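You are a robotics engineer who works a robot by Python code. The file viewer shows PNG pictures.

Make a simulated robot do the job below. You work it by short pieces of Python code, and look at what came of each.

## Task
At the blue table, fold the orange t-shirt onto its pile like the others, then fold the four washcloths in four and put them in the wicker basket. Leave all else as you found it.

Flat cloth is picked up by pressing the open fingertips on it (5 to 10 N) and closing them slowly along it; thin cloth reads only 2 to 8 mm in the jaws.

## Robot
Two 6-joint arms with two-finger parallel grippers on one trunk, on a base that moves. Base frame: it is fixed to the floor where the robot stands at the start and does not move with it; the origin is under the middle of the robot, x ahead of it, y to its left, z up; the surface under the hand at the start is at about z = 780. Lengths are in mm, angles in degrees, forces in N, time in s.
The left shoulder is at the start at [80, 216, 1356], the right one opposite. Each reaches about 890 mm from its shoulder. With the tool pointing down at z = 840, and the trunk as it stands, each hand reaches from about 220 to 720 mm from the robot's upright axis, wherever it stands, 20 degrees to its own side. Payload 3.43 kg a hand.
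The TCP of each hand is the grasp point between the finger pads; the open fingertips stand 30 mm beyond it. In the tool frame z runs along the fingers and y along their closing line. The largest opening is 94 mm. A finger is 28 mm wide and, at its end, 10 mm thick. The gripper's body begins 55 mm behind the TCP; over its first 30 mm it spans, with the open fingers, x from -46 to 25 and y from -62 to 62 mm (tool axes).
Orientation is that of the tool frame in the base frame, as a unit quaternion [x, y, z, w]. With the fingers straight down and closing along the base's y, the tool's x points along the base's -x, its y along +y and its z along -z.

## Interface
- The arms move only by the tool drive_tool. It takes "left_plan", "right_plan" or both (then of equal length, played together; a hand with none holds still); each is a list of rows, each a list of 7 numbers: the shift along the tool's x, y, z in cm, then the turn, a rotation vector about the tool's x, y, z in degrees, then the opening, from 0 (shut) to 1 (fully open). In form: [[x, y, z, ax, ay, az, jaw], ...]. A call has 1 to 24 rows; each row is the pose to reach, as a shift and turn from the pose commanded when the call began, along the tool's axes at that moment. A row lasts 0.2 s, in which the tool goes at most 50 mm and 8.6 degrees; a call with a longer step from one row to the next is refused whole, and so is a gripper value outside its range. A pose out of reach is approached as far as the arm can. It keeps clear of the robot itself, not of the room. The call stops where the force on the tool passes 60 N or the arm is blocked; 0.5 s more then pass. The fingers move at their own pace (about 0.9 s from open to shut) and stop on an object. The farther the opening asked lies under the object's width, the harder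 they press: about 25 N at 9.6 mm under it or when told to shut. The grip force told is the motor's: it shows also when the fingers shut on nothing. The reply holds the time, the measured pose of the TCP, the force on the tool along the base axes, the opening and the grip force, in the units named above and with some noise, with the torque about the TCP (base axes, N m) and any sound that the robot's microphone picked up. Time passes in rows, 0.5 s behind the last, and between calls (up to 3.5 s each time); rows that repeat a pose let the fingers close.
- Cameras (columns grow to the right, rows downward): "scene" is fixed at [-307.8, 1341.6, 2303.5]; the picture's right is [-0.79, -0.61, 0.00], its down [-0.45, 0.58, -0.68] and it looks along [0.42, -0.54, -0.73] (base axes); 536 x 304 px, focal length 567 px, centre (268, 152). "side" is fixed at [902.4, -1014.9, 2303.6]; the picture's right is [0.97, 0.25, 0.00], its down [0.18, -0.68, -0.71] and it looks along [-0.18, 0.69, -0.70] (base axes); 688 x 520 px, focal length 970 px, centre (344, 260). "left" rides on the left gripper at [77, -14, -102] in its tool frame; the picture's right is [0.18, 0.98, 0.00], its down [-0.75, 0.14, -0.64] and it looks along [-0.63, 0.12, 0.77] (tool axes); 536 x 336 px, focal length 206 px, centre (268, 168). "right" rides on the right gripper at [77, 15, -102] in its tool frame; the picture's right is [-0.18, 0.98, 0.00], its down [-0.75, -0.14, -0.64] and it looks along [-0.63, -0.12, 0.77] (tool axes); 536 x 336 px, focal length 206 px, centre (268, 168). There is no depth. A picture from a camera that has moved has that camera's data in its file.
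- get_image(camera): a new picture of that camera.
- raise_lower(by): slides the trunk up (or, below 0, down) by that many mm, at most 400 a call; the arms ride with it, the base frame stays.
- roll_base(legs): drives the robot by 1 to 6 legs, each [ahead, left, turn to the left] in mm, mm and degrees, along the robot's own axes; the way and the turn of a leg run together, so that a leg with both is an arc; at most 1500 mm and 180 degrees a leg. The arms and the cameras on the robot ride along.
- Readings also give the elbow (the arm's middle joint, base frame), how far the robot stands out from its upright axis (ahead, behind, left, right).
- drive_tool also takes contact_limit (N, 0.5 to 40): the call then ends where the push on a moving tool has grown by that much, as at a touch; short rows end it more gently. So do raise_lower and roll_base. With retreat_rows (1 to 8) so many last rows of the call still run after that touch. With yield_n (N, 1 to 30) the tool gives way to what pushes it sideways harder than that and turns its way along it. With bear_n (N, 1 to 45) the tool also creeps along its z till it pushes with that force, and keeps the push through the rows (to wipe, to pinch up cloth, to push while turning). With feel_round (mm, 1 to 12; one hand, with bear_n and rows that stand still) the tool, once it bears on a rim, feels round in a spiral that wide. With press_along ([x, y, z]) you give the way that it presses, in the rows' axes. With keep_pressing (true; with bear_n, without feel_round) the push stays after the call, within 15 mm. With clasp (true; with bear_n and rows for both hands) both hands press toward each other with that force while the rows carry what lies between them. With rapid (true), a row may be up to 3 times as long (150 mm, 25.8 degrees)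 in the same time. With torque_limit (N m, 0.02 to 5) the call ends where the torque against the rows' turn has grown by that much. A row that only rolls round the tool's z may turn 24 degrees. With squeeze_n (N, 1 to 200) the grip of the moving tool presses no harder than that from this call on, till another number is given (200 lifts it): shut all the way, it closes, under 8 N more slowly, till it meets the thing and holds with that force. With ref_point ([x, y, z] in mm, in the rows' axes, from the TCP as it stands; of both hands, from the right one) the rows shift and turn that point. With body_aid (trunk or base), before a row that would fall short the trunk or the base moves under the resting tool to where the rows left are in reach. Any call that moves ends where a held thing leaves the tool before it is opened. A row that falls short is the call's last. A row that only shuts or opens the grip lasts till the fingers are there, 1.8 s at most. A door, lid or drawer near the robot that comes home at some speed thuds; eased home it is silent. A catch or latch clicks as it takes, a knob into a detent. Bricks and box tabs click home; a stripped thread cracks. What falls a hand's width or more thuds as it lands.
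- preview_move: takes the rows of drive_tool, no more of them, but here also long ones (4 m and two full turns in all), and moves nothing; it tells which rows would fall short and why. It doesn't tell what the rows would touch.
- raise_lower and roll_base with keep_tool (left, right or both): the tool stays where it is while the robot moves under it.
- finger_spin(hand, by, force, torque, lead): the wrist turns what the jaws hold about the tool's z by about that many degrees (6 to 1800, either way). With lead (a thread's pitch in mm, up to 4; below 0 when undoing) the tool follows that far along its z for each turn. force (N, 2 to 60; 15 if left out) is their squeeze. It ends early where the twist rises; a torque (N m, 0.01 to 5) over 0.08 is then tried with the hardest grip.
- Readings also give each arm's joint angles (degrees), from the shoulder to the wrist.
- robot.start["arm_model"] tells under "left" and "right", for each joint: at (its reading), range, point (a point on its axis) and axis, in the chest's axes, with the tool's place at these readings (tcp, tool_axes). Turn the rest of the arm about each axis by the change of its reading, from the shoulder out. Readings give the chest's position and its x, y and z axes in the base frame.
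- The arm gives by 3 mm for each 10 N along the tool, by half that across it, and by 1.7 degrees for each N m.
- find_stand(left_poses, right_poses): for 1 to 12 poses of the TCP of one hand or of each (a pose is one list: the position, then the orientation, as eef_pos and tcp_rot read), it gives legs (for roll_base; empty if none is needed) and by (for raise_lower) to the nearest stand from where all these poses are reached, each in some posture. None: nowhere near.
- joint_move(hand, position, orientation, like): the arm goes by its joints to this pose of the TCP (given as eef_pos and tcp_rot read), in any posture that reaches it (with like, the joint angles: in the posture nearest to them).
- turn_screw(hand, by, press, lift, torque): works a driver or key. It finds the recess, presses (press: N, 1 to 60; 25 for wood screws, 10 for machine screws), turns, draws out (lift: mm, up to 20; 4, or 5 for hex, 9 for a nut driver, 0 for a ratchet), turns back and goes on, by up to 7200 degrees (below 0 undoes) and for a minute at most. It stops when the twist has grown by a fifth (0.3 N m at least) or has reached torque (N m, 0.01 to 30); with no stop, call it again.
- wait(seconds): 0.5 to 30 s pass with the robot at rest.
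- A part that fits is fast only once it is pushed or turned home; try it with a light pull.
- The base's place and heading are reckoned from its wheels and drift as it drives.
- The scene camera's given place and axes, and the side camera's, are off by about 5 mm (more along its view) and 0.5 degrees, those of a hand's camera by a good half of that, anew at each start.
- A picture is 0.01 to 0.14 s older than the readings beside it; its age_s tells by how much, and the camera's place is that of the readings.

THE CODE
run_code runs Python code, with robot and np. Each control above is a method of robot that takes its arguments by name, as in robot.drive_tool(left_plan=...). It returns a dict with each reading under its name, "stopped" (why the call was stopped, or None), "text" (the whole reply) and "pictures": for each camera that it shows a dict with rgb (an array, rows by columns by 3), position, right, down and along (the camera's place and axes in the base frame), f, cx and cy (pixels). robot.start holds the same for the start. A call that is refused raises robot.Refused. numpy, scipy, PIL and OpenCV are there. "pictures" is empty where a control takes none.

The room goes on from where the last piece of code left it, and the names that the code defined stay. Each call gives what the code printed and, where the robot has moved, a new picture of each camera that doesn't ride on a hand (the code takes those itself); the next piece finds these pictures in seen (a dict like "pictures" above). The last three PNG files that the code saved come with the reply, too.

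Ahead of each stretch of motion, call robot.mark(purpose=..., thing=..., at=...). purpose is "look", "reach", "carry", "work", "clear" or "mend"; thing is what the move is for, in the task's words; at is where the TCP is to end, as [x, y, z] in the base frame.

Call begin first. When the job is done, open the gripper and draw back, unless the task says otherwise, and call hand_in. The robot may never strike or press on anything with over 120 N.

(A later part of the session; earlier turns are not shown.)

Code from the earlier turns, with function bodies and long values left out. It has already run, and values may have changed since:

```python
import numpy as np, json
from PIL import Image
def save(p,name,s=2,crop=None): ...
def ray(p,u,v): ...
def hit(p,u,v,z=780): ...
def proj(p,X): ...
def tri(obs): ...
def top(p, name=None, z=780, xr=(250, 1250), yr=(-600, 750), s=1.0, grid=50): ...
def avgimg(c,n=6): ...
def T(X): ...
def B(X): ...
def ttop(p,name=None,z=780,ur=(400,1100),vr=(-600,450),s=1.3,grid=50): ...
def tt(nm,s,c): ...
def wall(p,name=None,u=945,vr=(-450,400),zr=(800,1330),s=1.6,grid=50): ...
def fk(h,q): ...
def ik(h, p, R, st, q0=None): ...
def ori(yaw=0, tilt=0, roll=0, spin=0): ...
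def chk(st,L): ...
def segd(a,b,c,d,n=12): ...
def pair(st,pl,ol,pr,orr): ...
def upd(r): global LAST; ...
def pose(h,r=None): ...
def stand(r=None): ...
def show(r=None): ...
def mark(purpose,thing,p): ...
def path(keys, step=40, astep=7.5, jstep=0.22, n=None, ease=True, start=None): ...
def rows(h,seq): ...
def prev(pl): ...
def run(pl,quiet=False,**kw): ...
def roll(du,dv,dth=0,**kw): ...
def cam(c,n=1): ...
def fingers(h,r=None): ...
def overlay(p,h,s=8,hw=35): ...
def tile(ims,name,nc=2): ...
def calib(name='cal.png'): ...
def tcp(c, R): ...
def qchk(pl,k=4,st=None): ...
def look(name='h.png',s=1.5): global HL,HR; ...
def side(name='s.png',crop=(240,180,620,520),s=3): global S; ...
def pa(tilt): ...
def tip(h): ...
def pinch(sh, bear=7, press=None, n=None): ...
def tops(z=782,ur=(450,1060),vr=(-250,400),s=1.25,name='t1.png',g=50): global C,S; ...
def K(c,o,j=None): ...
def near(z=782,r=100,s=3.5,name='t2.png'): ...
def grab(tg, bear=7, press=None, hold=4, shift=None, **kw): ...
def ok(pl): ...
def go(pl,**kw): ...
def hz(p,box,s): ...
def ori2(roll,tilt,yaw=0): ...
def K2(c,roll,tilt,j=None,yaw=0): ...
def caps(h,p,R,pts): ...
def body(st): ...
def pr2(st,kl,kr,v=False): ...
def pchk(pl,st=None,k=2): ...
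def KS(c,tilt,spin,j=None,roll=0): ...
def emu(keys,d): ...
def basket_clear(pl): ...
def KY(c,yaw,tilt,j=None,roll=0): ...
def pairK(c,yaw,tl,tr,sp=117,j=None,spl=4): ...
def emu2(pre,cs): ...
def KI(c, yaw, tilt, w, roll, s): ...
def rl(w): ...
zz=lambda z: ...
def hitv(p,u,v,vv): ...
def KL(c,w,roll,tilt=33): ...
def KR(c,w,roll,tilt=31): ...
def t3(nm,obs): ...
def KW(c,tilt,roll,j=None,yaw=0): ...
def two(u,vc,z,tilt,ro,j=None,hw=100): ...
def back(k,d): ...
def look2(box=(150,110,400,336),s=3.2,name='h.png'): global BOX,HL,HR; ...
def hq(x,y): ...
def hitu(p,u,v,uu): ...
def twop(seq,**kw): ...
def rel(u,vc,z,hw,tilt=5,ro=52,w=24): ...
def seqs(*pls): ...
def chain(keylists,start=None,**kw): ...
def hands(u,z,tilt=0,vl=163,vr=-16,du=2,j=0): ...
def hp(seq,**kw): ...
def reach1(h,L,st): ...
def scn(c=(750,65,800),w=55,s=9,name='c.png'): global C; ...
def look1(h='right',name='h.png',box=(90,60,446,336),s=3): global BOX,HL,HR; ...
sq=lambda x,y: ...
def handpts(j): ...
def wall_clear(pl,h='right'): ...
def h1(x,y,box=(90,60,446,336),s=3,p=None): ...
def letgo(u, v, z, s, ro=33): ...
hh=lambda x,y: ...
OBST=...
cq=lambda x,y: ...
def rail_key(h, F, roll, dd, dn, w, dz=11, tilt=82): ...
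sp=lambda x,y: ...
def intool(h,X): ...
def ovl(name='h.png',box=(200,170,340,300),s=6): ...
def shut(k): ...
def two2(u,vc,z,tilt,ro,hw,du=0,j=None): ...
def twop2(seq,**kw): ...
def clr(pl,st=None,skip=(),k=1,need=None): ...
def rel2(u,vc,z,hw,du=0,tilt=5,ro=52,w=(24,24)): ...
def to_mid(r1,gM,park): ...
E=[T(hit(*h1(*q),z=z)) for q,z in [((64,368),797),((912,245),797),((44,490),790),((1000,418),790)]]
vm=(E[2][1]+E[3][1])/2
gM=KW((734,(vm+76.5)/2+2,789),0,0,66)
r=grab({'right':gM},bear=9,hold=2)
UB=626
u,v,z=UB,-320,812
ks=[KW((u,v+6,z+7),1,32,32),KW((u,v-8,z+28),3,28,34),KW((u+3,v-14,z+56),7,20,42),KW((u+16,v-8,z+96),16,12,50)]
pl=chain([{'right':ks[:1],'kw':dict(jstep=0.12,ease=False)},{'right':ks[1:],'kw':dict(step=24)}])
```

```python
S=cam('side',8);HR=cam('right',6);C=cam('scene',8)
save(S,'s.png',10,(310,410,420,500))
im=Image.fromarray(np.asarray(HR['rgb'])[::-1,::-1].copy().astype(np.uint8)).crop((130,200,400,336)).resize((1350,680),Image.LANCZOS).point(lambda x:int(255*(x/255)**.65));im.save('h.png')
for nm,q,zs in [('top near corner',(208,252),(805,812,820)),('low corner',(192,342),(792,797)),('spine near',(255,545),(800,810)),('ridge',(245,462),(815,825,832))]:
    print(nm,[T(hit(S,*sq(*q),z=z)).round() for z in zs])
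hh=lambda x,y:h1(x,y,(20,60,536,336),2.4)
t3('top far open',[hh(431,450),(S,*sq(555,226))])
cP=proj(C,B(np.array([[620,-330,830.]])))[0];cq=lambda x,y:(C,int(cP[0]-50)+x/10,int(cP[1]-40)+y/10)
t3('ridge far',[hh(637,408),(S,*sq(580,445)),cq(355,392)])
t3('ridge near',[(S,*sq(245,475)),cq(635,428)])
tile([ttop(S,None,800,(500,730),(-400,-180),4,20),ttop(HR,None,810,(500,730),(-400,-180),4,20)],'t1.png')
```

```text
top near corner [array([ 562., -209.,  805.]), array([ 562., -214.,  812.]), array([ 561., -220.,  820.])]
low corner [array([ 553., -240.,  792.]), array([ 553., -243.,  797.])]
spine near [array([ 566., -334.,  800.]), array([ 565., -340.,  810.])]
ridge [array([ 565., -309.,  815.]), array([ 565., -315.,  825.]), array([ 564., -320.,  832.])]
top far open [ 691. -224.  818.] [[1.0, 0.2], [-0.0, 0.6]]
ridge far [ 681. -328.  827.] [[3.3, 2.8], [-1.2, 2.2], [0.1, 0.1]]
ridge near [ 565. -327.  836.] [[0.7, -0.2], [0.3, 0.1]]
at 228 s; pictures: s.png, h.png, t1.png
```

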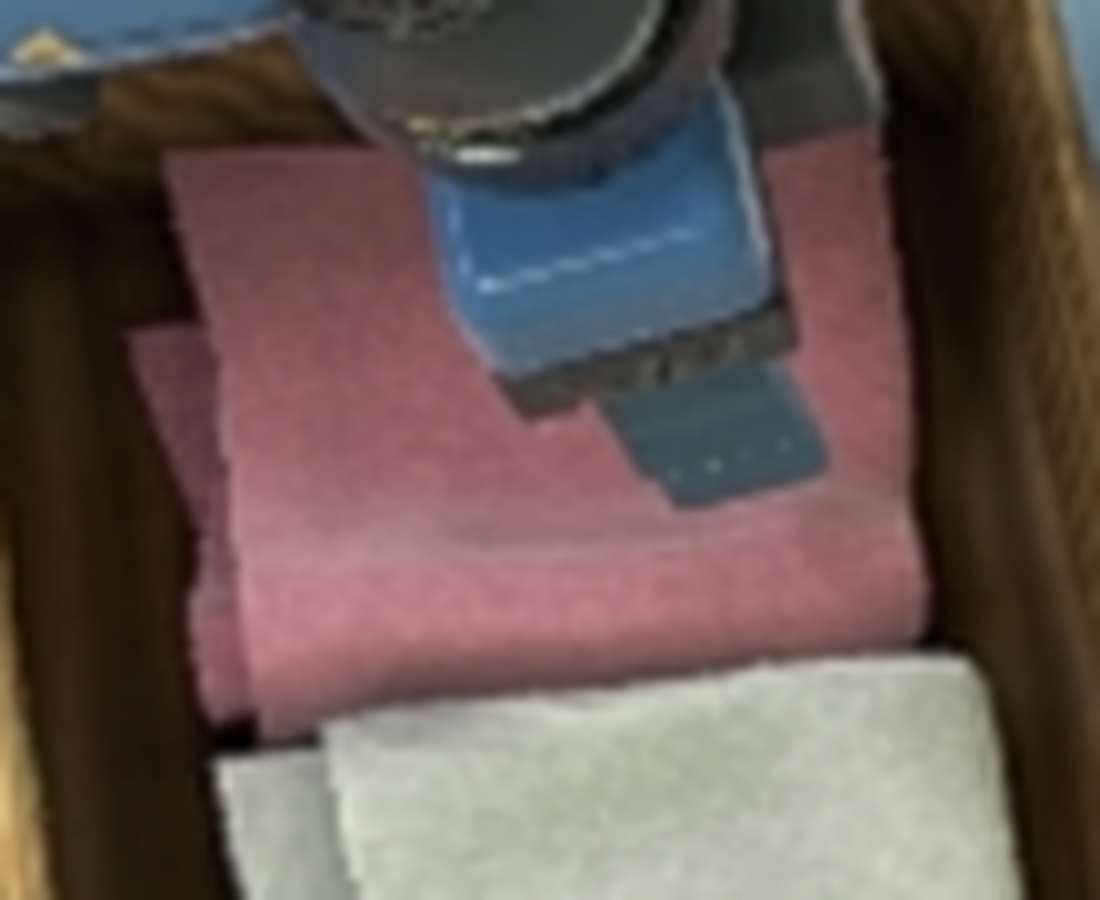

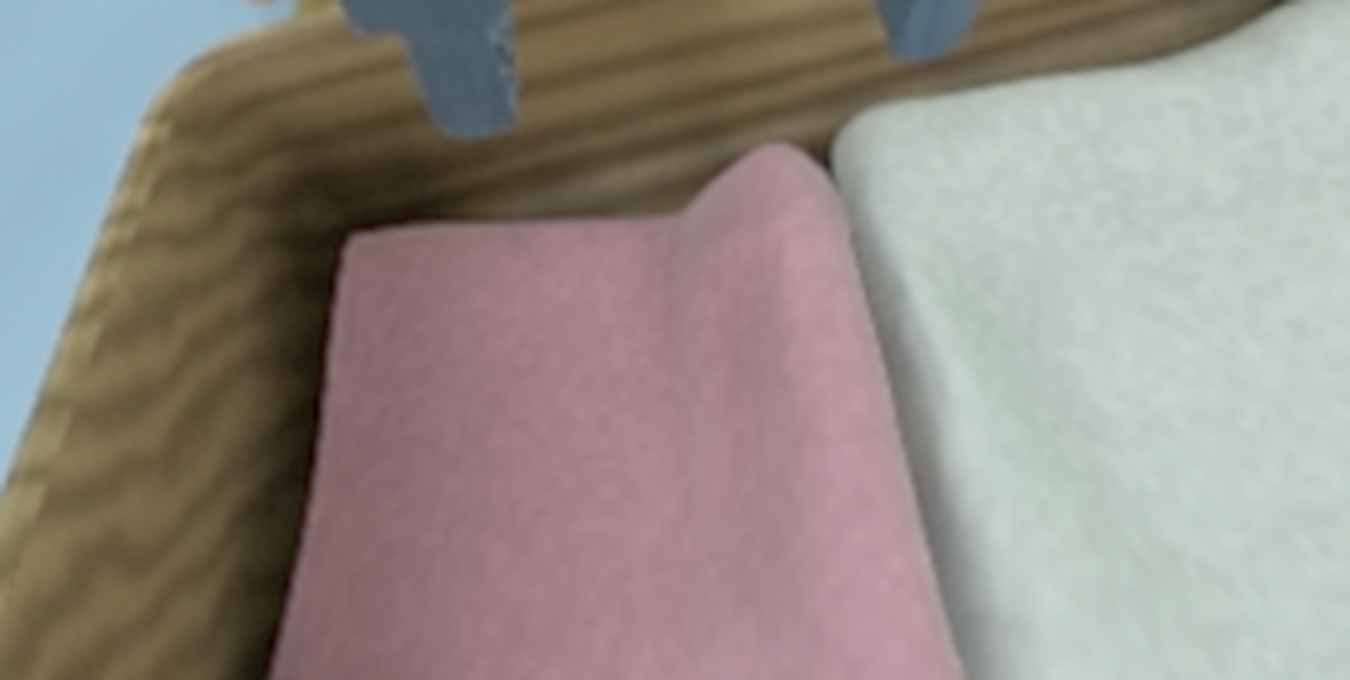

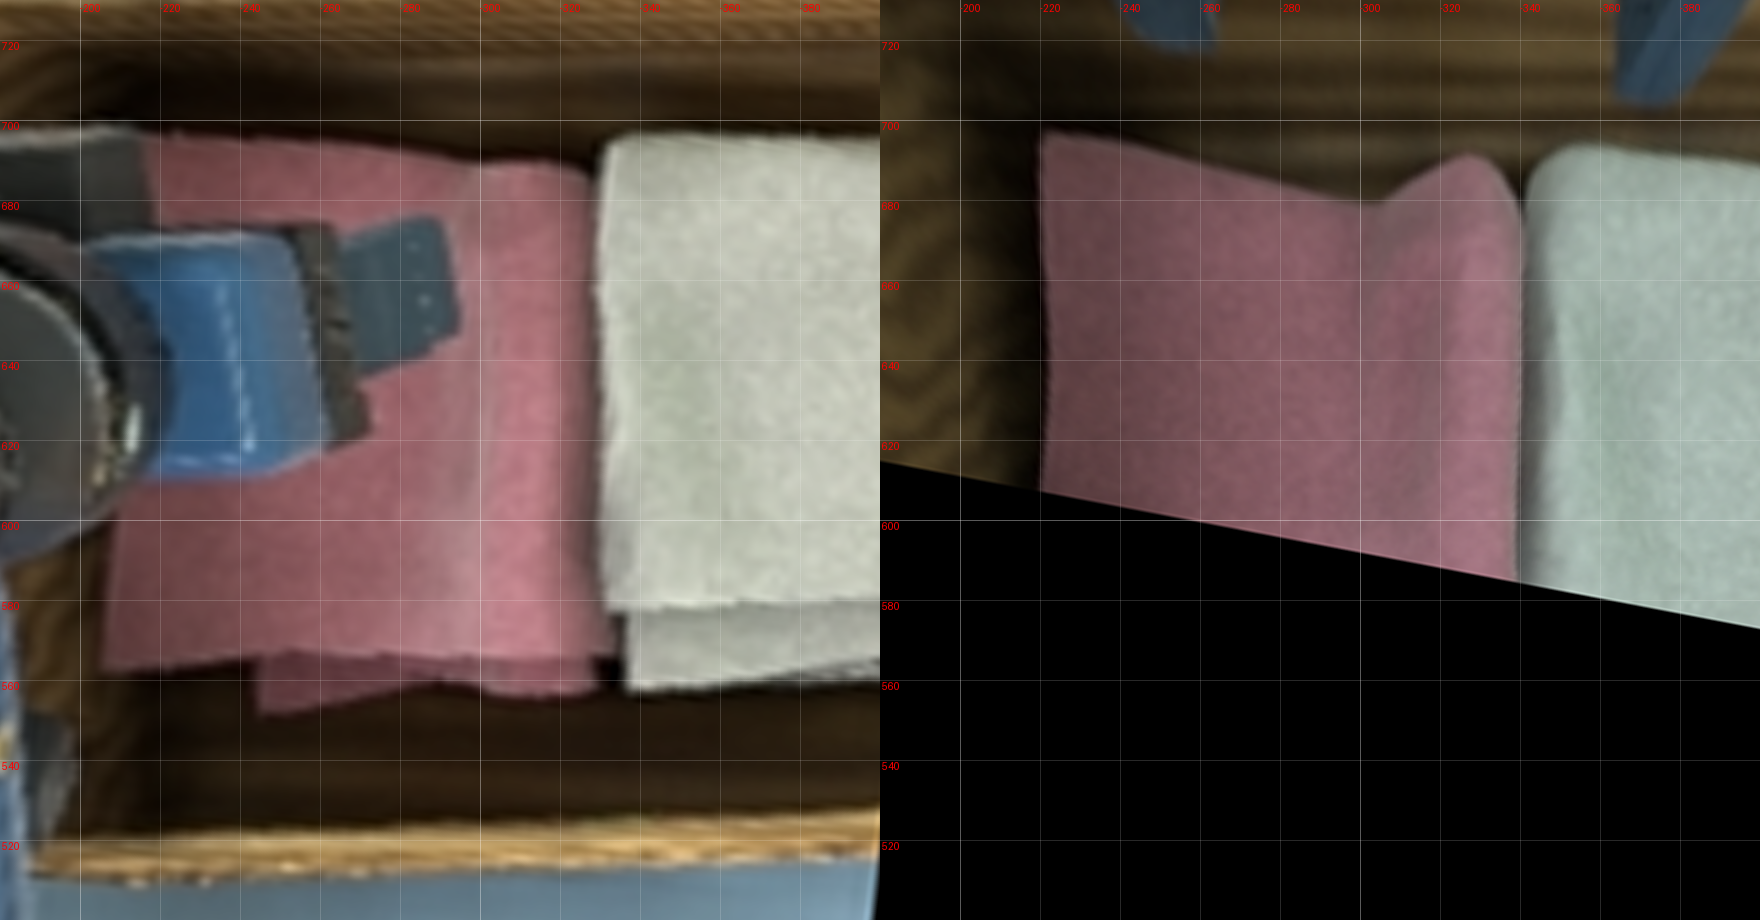

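```python
ks=[KW(c,t,ro,j) for c,t,ro,j in [((634,-306,862),9,11,16),((626,-302,828),3,10,0),((626,-322,822),2,10,0),((626,-342,816),2,10,0)]]
up=[KW(c,t,ro,j) for c,t,ro,j in [((628,-345,836),3,10,0),((642,-327,908),16,12,30)]]
pl=chain([{'right':ks[:2],'kw':dict(step=24,jstep=0.13)},{'right':ks[2:],'kw':dict(step=10)},{'right':up,'kw':dict(step=26)}])
print(wall_clear(pl));assert min(wall_clear(pl))>=10
mark('mend','pink washcloth: smooth the spine down',ks[-1][0])
go(pl)
S=cam('side',6);HR=cam('right',4)
save(S,'s.png',10,(310,410,420,520))
look1(box=(20,60,536,336),s=2.4)
tile([ttop(S,None,800,(500,730),(-490,-180),2.8,20),ttop(HR,None,810,(500,730),(-490,-180),2.8,20)],'t1.png')
```

```text
[57, 55, 59, 62, 50, 48, 46, 44, 43, 42, 50, 63, 59, 58, 61]
t 232.0 stopped None stand [ 2.1440e+02 -5.2400e+01 -4.0000e-01  1.3681e+03]
  left [702.1 310.7 970.1] zdir [ 0.61 -0.41 -0.68] F [-1.6 -1.2 -0.4] w 56.6 g 0.1 q [ 40   4 111  45 -96 -36]
  right [ 633.2 -333.5  936.3] zdir [ 0.27  0.21 -0.94] F [ 0.  -1.   1.8] w 29.7 g 0.0 q [  20   -4  124   18 -108  -15]
   ["right joints allow a turn about the tool's z of: [180.0, -150.0]"]
at 232 s; pictures: scene, side, s.png, h.png, t1.png
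```

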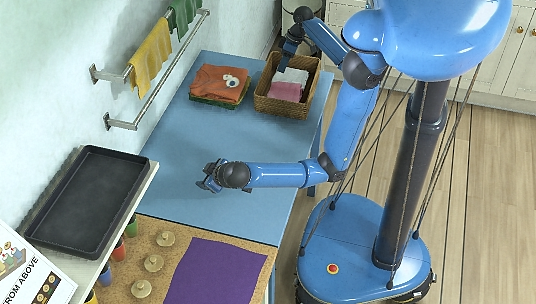

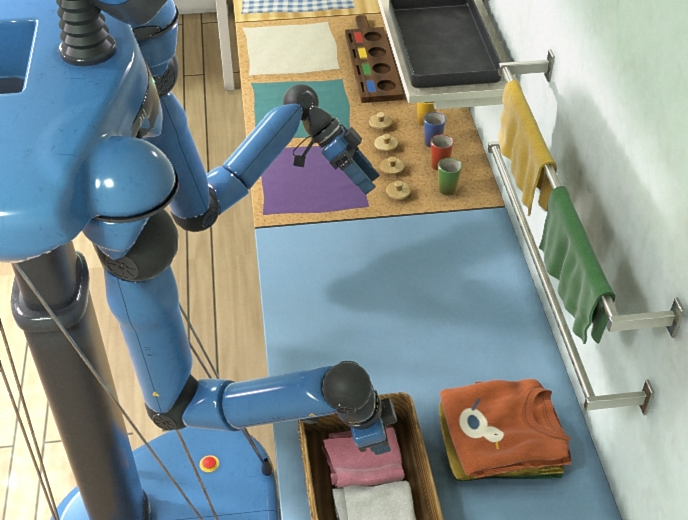

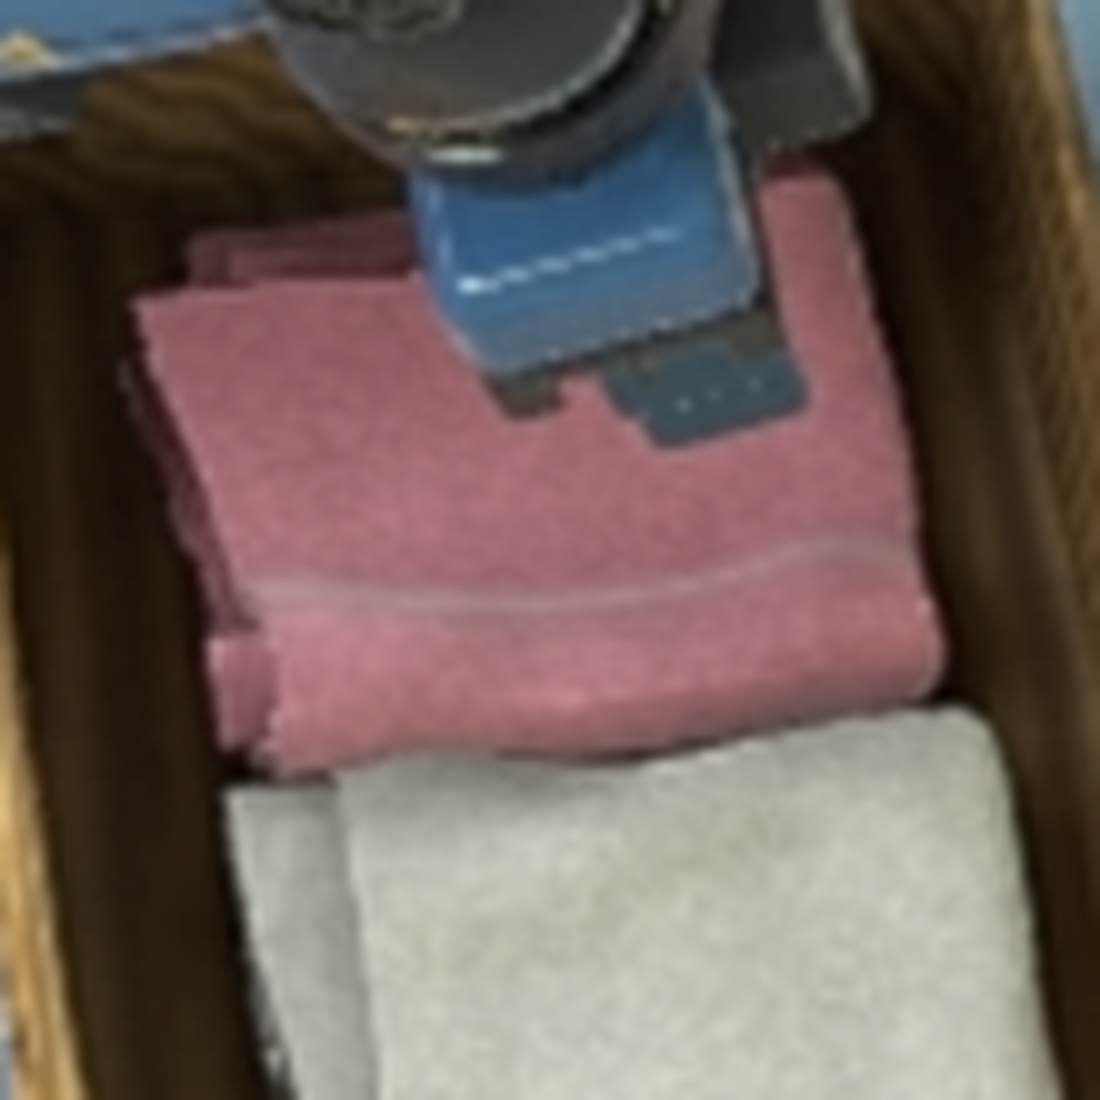

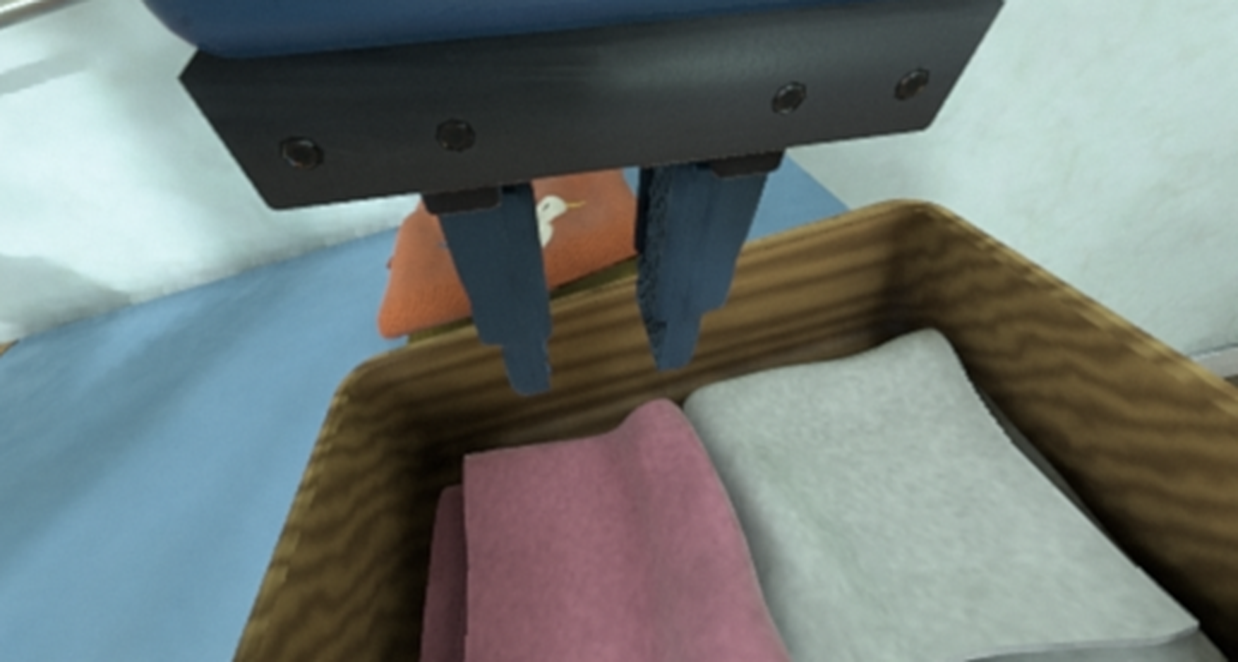

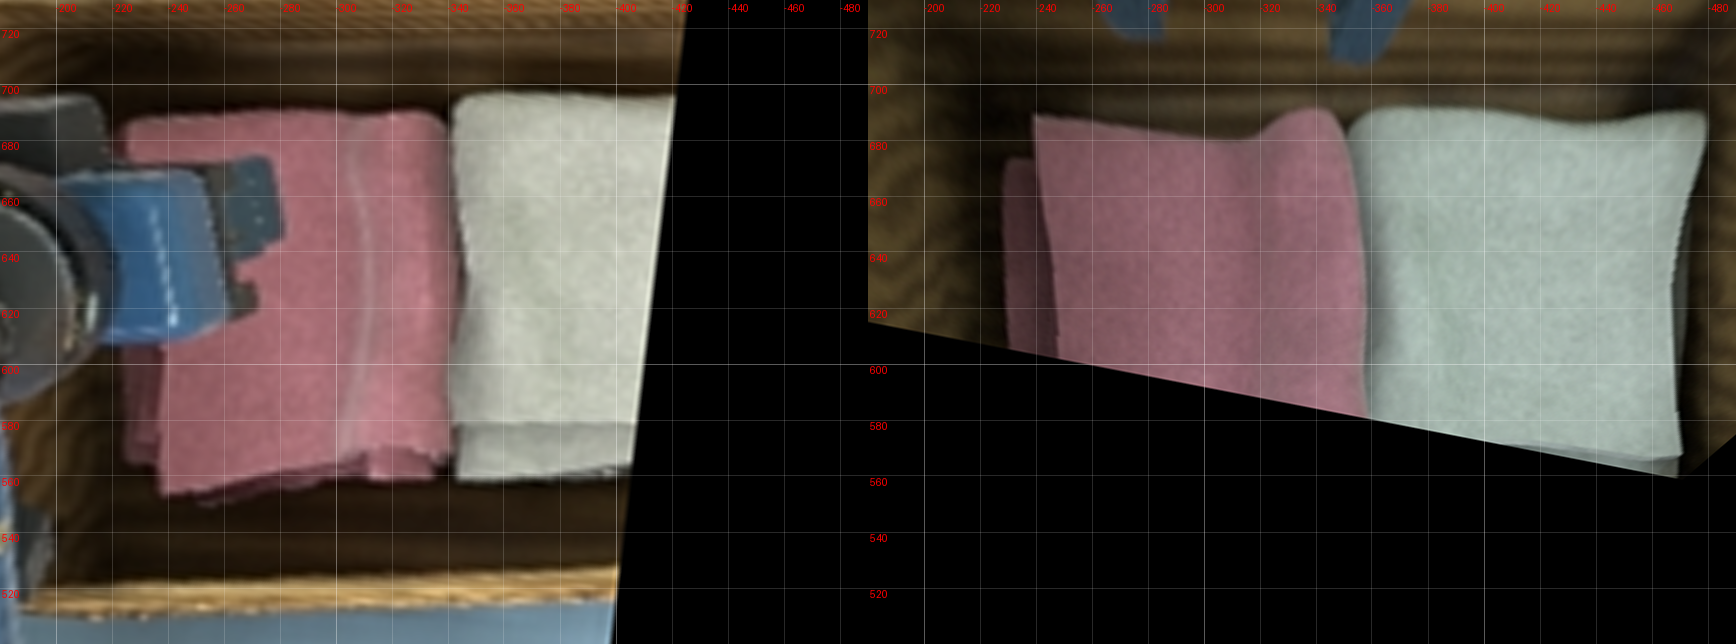

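```python
C=cam('scene',6)
s5=lambda x,y:(S,370+x/5,30+y/5)
t3('shelf corner',[s5(200,331),(C,159.5,162)])
t3('tray rim corner',[s5(215,226),(C,148.5,159.5)])
print(T(hit(*s5(215,282),z=1097)).round(),T(hit(*s5(330,392),z=1045)).round())
save(C,'c.png',8,(90,40,215,200));save(S,'s.png',5,(470,60,640,360))
OBST['shelf']=((803,400,1070),(1060,1000,1098));OBST['tray']=((812,425,1095),(1060,1000,1140));OBST['bracket']=((850,410,1035),(1060,450,1075))
FL=(952,211,1135);FR=(950,-36,1137)
pL=rail_key('left',FL,46,-32,16,56);pR=rail_key('right',FR,50,-36,16,56)
pl=path({'left':[KW((750,282,1010),52,-27,56),KW((810,262,1085),66,-33,56),KW((872,246,1135),78,-41,56),pL],
         'right':[KW((700,-250,975),34,20,44),KW((790,-160,1075),58,34,56),KW((872,-88,1135),76,46,56),pR]},step=42)
clr(pl);prev(pl)
```

```text
shelf corner [ 810.  403. 1098.] [[-0.0, -0.1], [0.0, -0.0]]
tray rim corner [ 822.  432. 1132.] [[1.3, -0.7], [1.1, 0.4]]
[ 822.  439. 1097.] [ 873.  425. 1045.]
left qmin [ 27.   4.  84.  47. -95. -57.   0.] qmax [ 40.  30. 114.  78. -77. -35.   0.]
right qmin [  -4.   -5.   95.   21. -105.  -44.    0.] qmax [ 18.  24. 130.  60. -56.  -8.   0.]
{('left', 'shelf'): (32, 8), ('left', 'rail1'): (55, 11), ('left', 'tray'): (20, 11), ('left', 'bracket'): (57, 11), ('right', 'basket'): (42, 0), ('right', 'rail1'): (57, 10), ('right', 'rail2'): (56, 11)}
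arms 264 body 108
N 12 every row is in reach
at 232 s; pictures: scene, side, c.png, s.png
```

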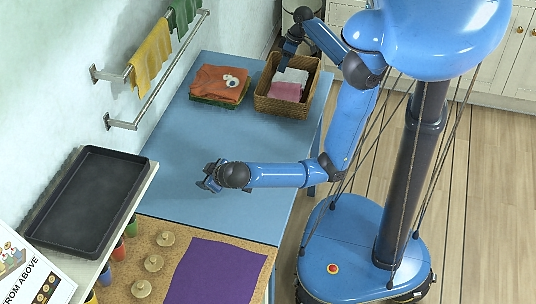

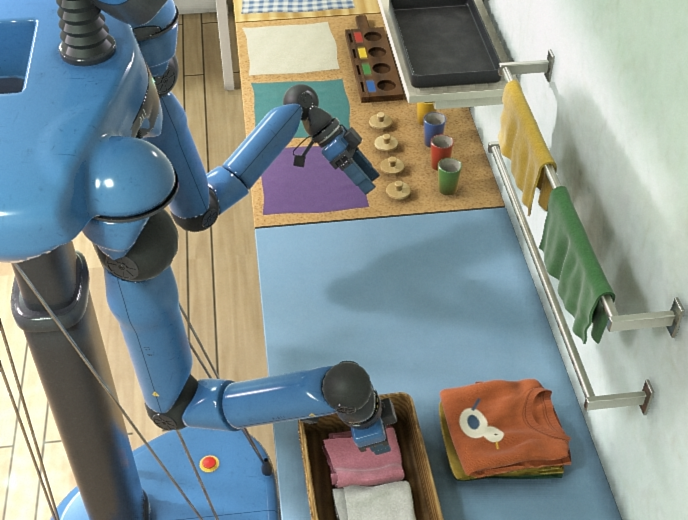

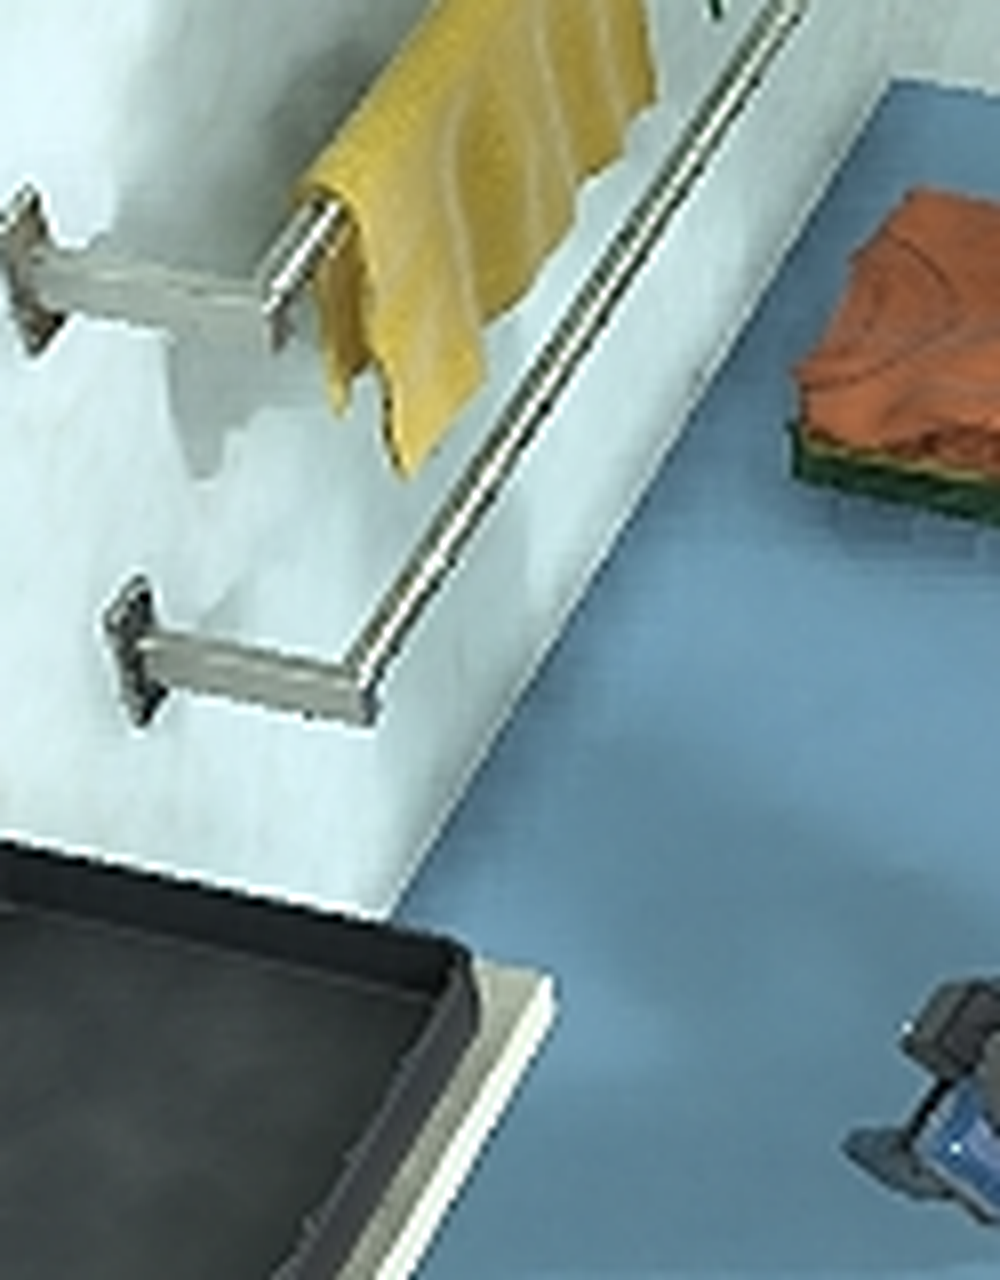

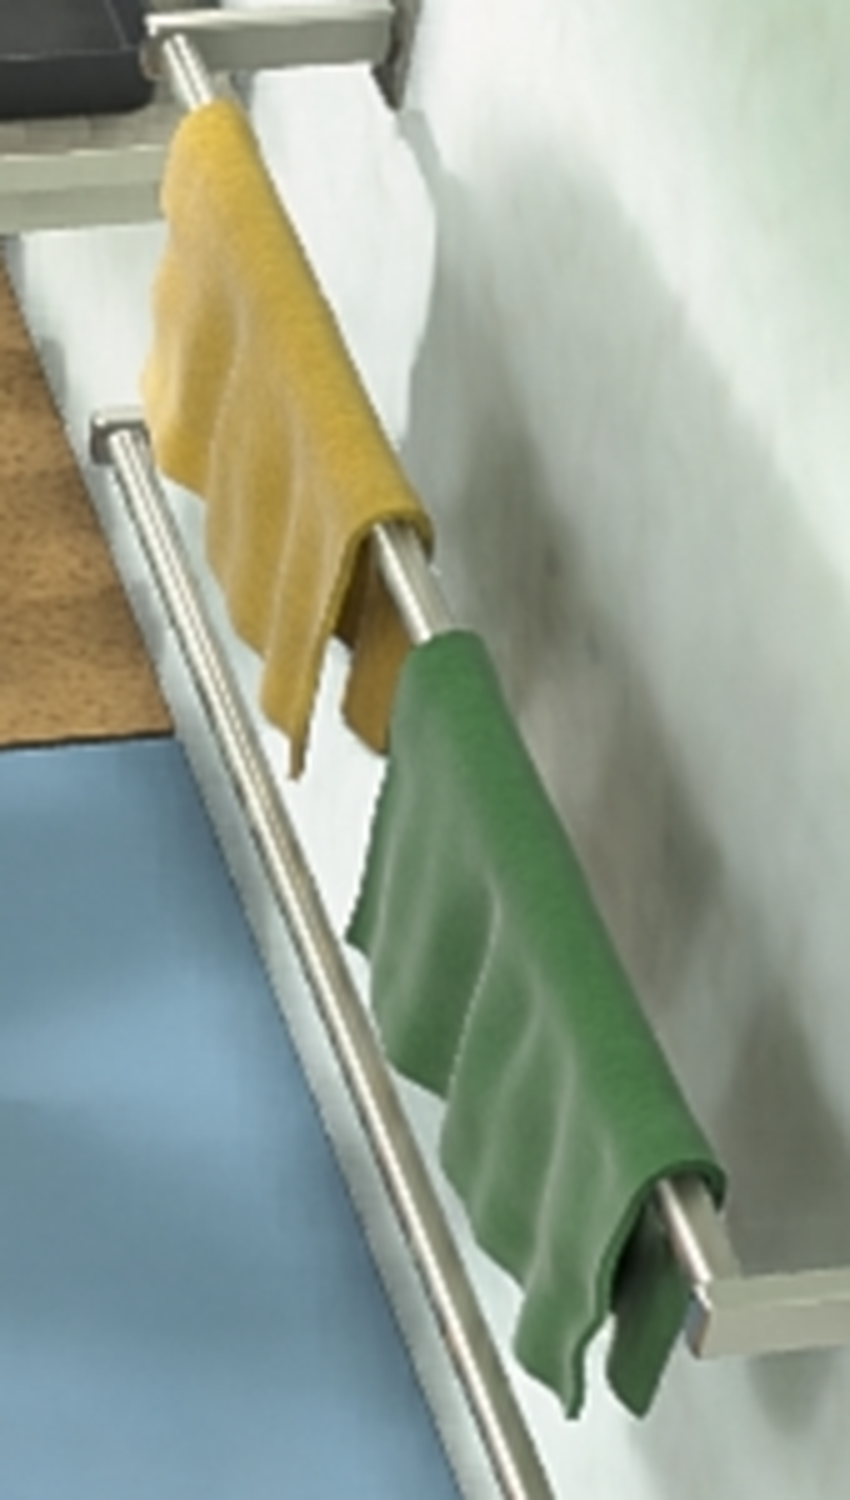

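```python
pR=rail_key('right',FR,44,-36,16,56)
pl=path({'left':[KW((750,282,1010),52,-27,56),KW((810,262,1085),66,-33,56),KW((872,246,1135),78,-41,56),pL],
         'right':[KW((700,-250,975),34,19,44),KW((790,-155,1075),58,31,56),KW((872,-80,1135),76,41,56),pR]},step=42)
clr(pl,need=15)
mark('reach','yellow washcloth: lower corners',pR[0])
go(pl)
look2(box=(120,60,430,336),s=2.6);side(crop=(440,70,600,270),s=5);scn((950,90,1180),w=50,s=9)
```

```text
left qmin [ 27.   4.  84.  47. -95. -57.   0.] qmax [ 40.  30. 114.  78. -77. -35.   0.]
right qmin [  -7.   -5.   99.   20. -105.  -37.    0.] qmax [ 18.  22. 130.  51. -51.  -7.   0.]
{('left', 'shelf'): (32, 8), ('left', 'rail1'): (55, 11), ('left', 'tray'): (20, 11), ('left', 'bracket'): (57, 11), ('right', 'basket'): (42, 0), ('right', 'rail1'): (59, 10), ('right', 'rail2'): (63, 11)}
arms 259 body 105
t 235.5 stopped None stand [ 2.1450e+02 -5.2200e+01 -4.0000e-01  1.3681e+03]
  left [ 900.9  249.4 1153.2] zdir [ 0.69 -0.72 -0.1 ] F [-3.9 -1.5 -1.5] w 56.6 g 0.0 q [ 27  30  84  78 -77 -58]
  right [ 897.7  -74.1 1153.7] zdir [ 0.71  0.69 -0.1 ] F [-2.7 -3.3 -1.1] w 54.6 g 0.0 q [ -7  22  99  51 -51 -37]
   ["left joints allow a turn about the tool's z of: [110.0, -230.0]", "right joints allow a turn about the tool's z of: [210.0, -130.0]"]
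at 236 s; pictures: scene, side, h.png, s.png, c.png
```

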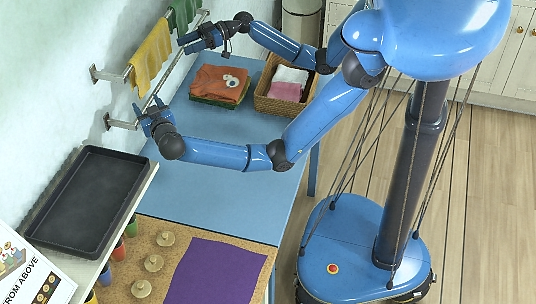

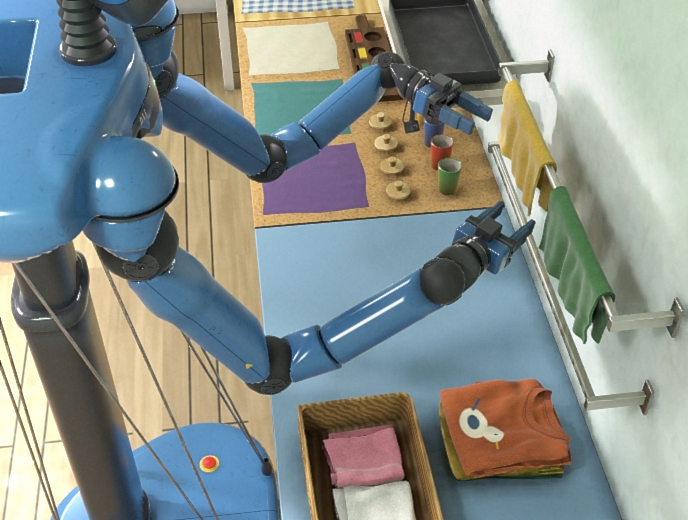

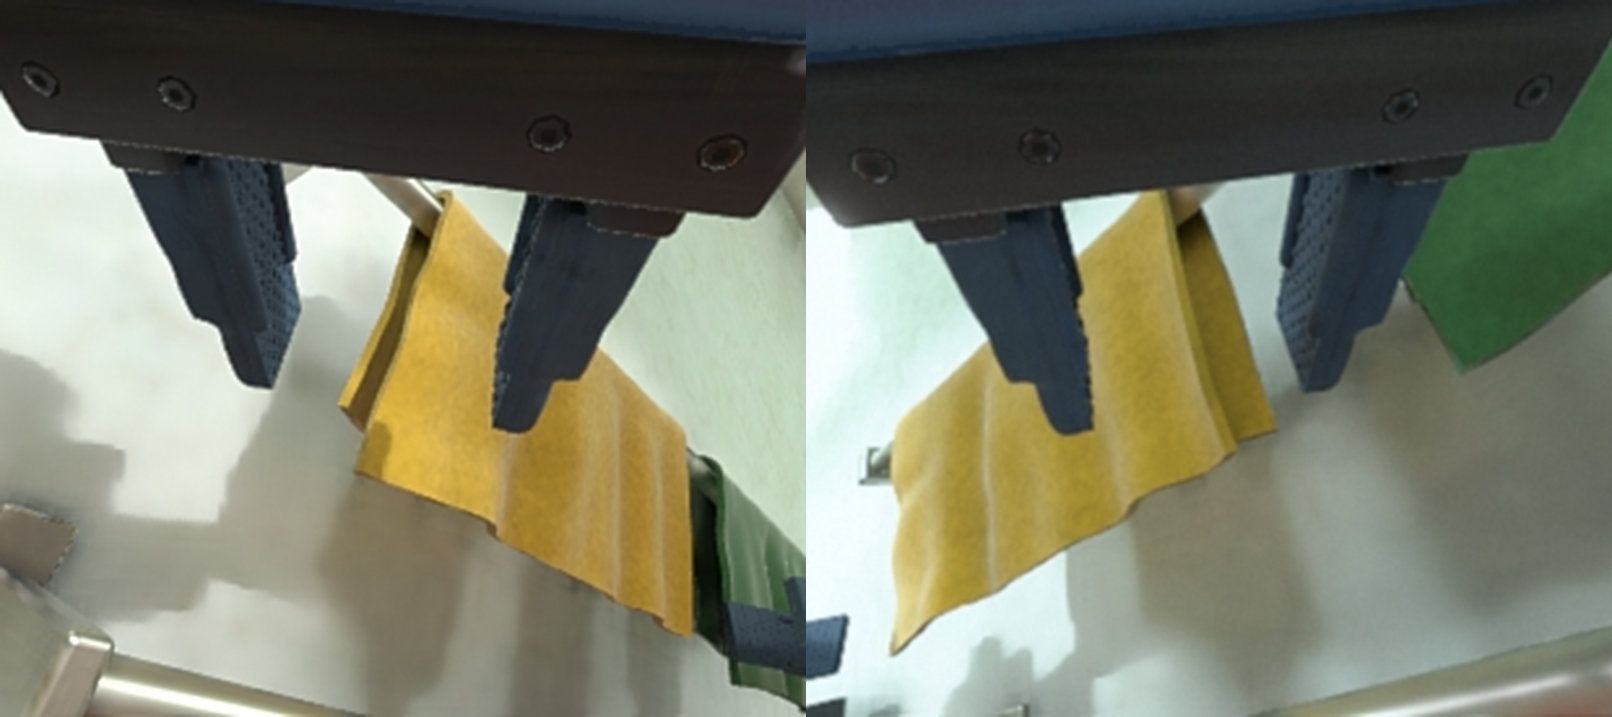

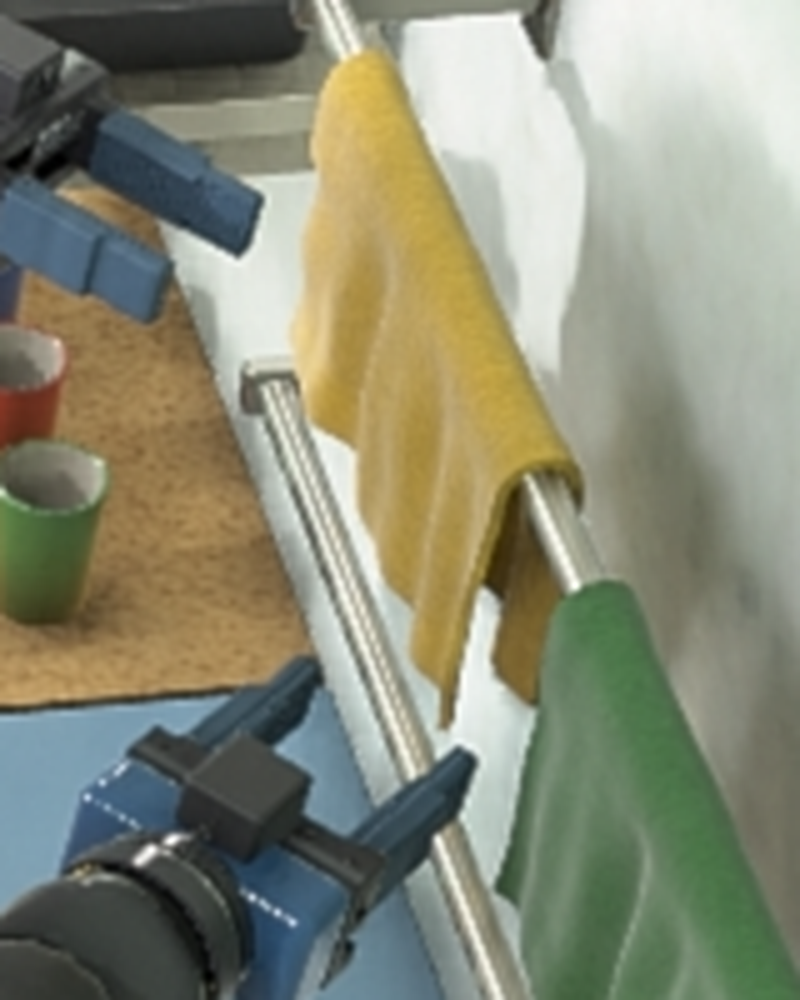

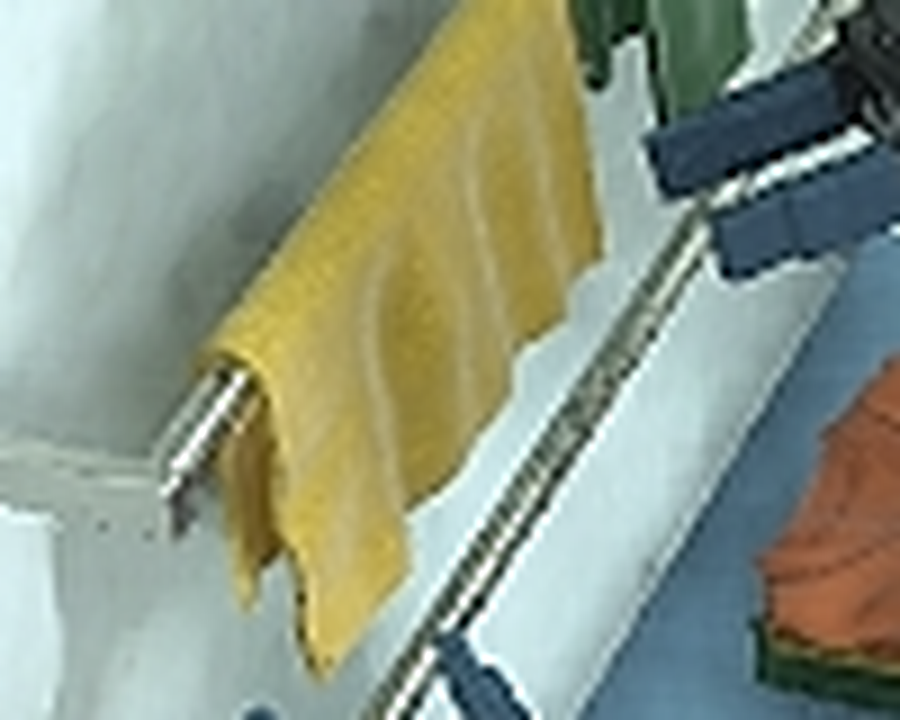

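```python
cP=proj(C,B(np.array([[950,90,1180.]])))[0];cq=lambda x,y:(C,int(cP[0]-50)+x/9,int(cP[1]-40)+y/9)
sp=lambda x,y:(S,440+x/5,70+y/5)
FL=t3('front BL',[hq(357,473),hq(892,656),cq(322,682)])
FR=t3('front BR',[hq(1237,452),hq(692,637),sp(445,728)])
t3('back BL',[hq(340,405),cq(247,608)])
t3('back BR',[hq(1277,432),sp(533,708)])
print([T(hit(*hq(*q),z=FL[2])).round() for q in [(357,473),(380,479),(420,495),(470,512)]])
print([T(hit(*hq(*q),z=FR[2])).round() for q in [(1237,452),(1222,459),(1205,474),(1170,486),(1135,500)]])
print('edges',[hitv(*hq(*q),FL[1]).round() for q in [(368,420),(385,380)]],[hitv(*hq(*q),FR[1]).round() for q in [(1222,410),(1203,360)]])
```

```text
front BL [ 953.  204. 1128.] [[2.6, -0.9], [-1.1, 2.3], [0.9, 0.3]]
front BR [ 947.  -39. 1136.] [[2.5, 3.4], [2.3, -0.3], [-0.8, 1.4]]
back BL [ 979.  202. 1156.] [[1.7, -0.0], [0.5, -0.3]]
back BR [ 981.  -37. 1142.] [[0.9, 0.2], [0.3, 0.4]]
[array([ 948.,  206., 1128.]), array([ 942.,  201., 1128.]), array([ 936.,  189., 1128.]), array([ 926.,  175., 1128.])]
[array([ 959.,  -33., 1136.]), array([ 958.,  -27., 1136.]), array([ 964.,  -13., 1136.]), array([ 957.,   -2., 1136.]), array([ 951.,   11., 1136.])]
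edges [array([ 953.,  204., 1147.]), array([ 951.,  204., 1162.])] [array([ 949.,  -39., 1147.]), array([ 947.,  -39., 1166.])]
at 236 s; pictures: none, as the robot has not moved
```

```python
def trace(obs,poly):
    out=[]
    P2=np.array([q[1:] for q in poly],float);pc=poly[0][0]
    PP=np.vstack([a+(b-a)*np.linspace(0,1,30)[:,None] for a,b in zip(P2[:-1],P2[1:])])
    for p,x,y in obs:
        d=ray(p,x,y);d=d/np.linalg.norm(d);X=np.array(p['position'])+np.arange(110,300,1.)[:,None]*d
        q=proj(pc,X);D=np.linalg.norm(q[:,None]-PP[None],axis=2).min(1);i=D.argmin();out.append((T(X[i]).round().tolist(),round(float(D[i]),1)))
    return out
print(trace([hq(*q) for q in [(357,473),(380,479),(420,495),(470,512),(490,522)]],[cq(*q) for q in [(318,688),(365,625),(410,570)]]))
print(trace([hq(*q) for q in [(1237,452),(1222,459),(1205,474),(1170,486),(1135,500)]],[sp(*q) for q in [(447,735),(440,690),(412,660),(410,640)]]))
```

```text
[([955.0, 200.0, 1130.0], 0.1), ([953.0, 192.0, 1131.0], 0.1), ([951.0, 174.0, 1133.0], 0.1), ([948.0, 150.0, 1135.0], 0.1), ([944.0, 143.0, 1134.0], 1.9)]
[([951.0, -38.0, 1133.0], 0.7), ([951.0, -31.0, 1134.0], 0.1), ([953.0, -22.0, 1132.0], 0.1), ([952.0, -6.0, 1134.0], 0.2), ([949.0, 9.0, 1135.0], 0.1)]
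at 236 s; pictures: none, as the robot has not moved
```

```python
FL=(954,203,1129);FR=(950,-38,1134)
def rail_grab(FL,FR,rl_,rr_,ddl=17,ddr=17,dnl=14,dnr=15):
    a=path({'left':[rail_key('left',FL,rl_,-6,dnl+1,52),rail_key('left',FL,rl_,ddl,dnl,48)],'right':[rail_key('right',FR,rr_,-6,dnr+1,52),rail_key('right',FR,rr_,ddr,dnr,48)]},step=16)
    b=path({'left':[shut(rail_key('left',FL,rl_,ddl,-4,4))],'right':[shut(rail_key('right',FR,rr_,ddr,-4,4))]},n=5,ease=False,start={h:a[h][-1] for h in a})
    for h in b: b[h]+=[b[h][-1]]
    return seqs(a,b)
pl=rail_grab(FL,FR,48,46)
clr(pl,need=10)
go(pl)
look2(box=(150,110,400,336),s=3.2);side(crop=(440,70,600,270),s=5)
```

```text
left qmin [ 22.  31.  75.  77. -77. -62.   0.] qmax [ 26.  34.  83.  78. -73. -58.   0.]
right qmin [ -9.  23.  86.  52. -51. -43.   0.] qmax [ -7.  28.  97.  55. -47. -38.   0.]
{('left', 'shelf'): (24, 2), ('left', 'rail1'): (38, 9), ('left', 'rail2'): (57, 4), ('left', 'tray'): (12, 1), ('left', 'bracket'): (58, 0), ('right', 'rail1'): (45, 6), ('right', 'rail2'): (53, 3)}
arms 187 body 117
t 244.8 stopped None stand [ 2.1440e+02 -5.2300e+01 -4.0000e-01  1.3681e+03]
  left [ 940.4  207.6 1142.8] zdir [ 0.67 -0.74 -0.09] F [-2.5 -0.5 -1. ] w 2.8 g 24.7 q [ 22  34  76  78 -72 -61]
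  right [ 936.2  -43.4 1147.8] zdir [ 0.69  0.72 -0.1 ] F [-2.3 -2.4  1.1] w 3.1 g 25.0 q [ -9  28  87  55 -47 -42]
   ["left joints allow a turn about the tool's z of: [110.0, -230.0]", "right joints allow a turn about the tool's z of: [210.0, -130.0]"]
at 245 s; pictures: scene, side, h.png, s.png
```

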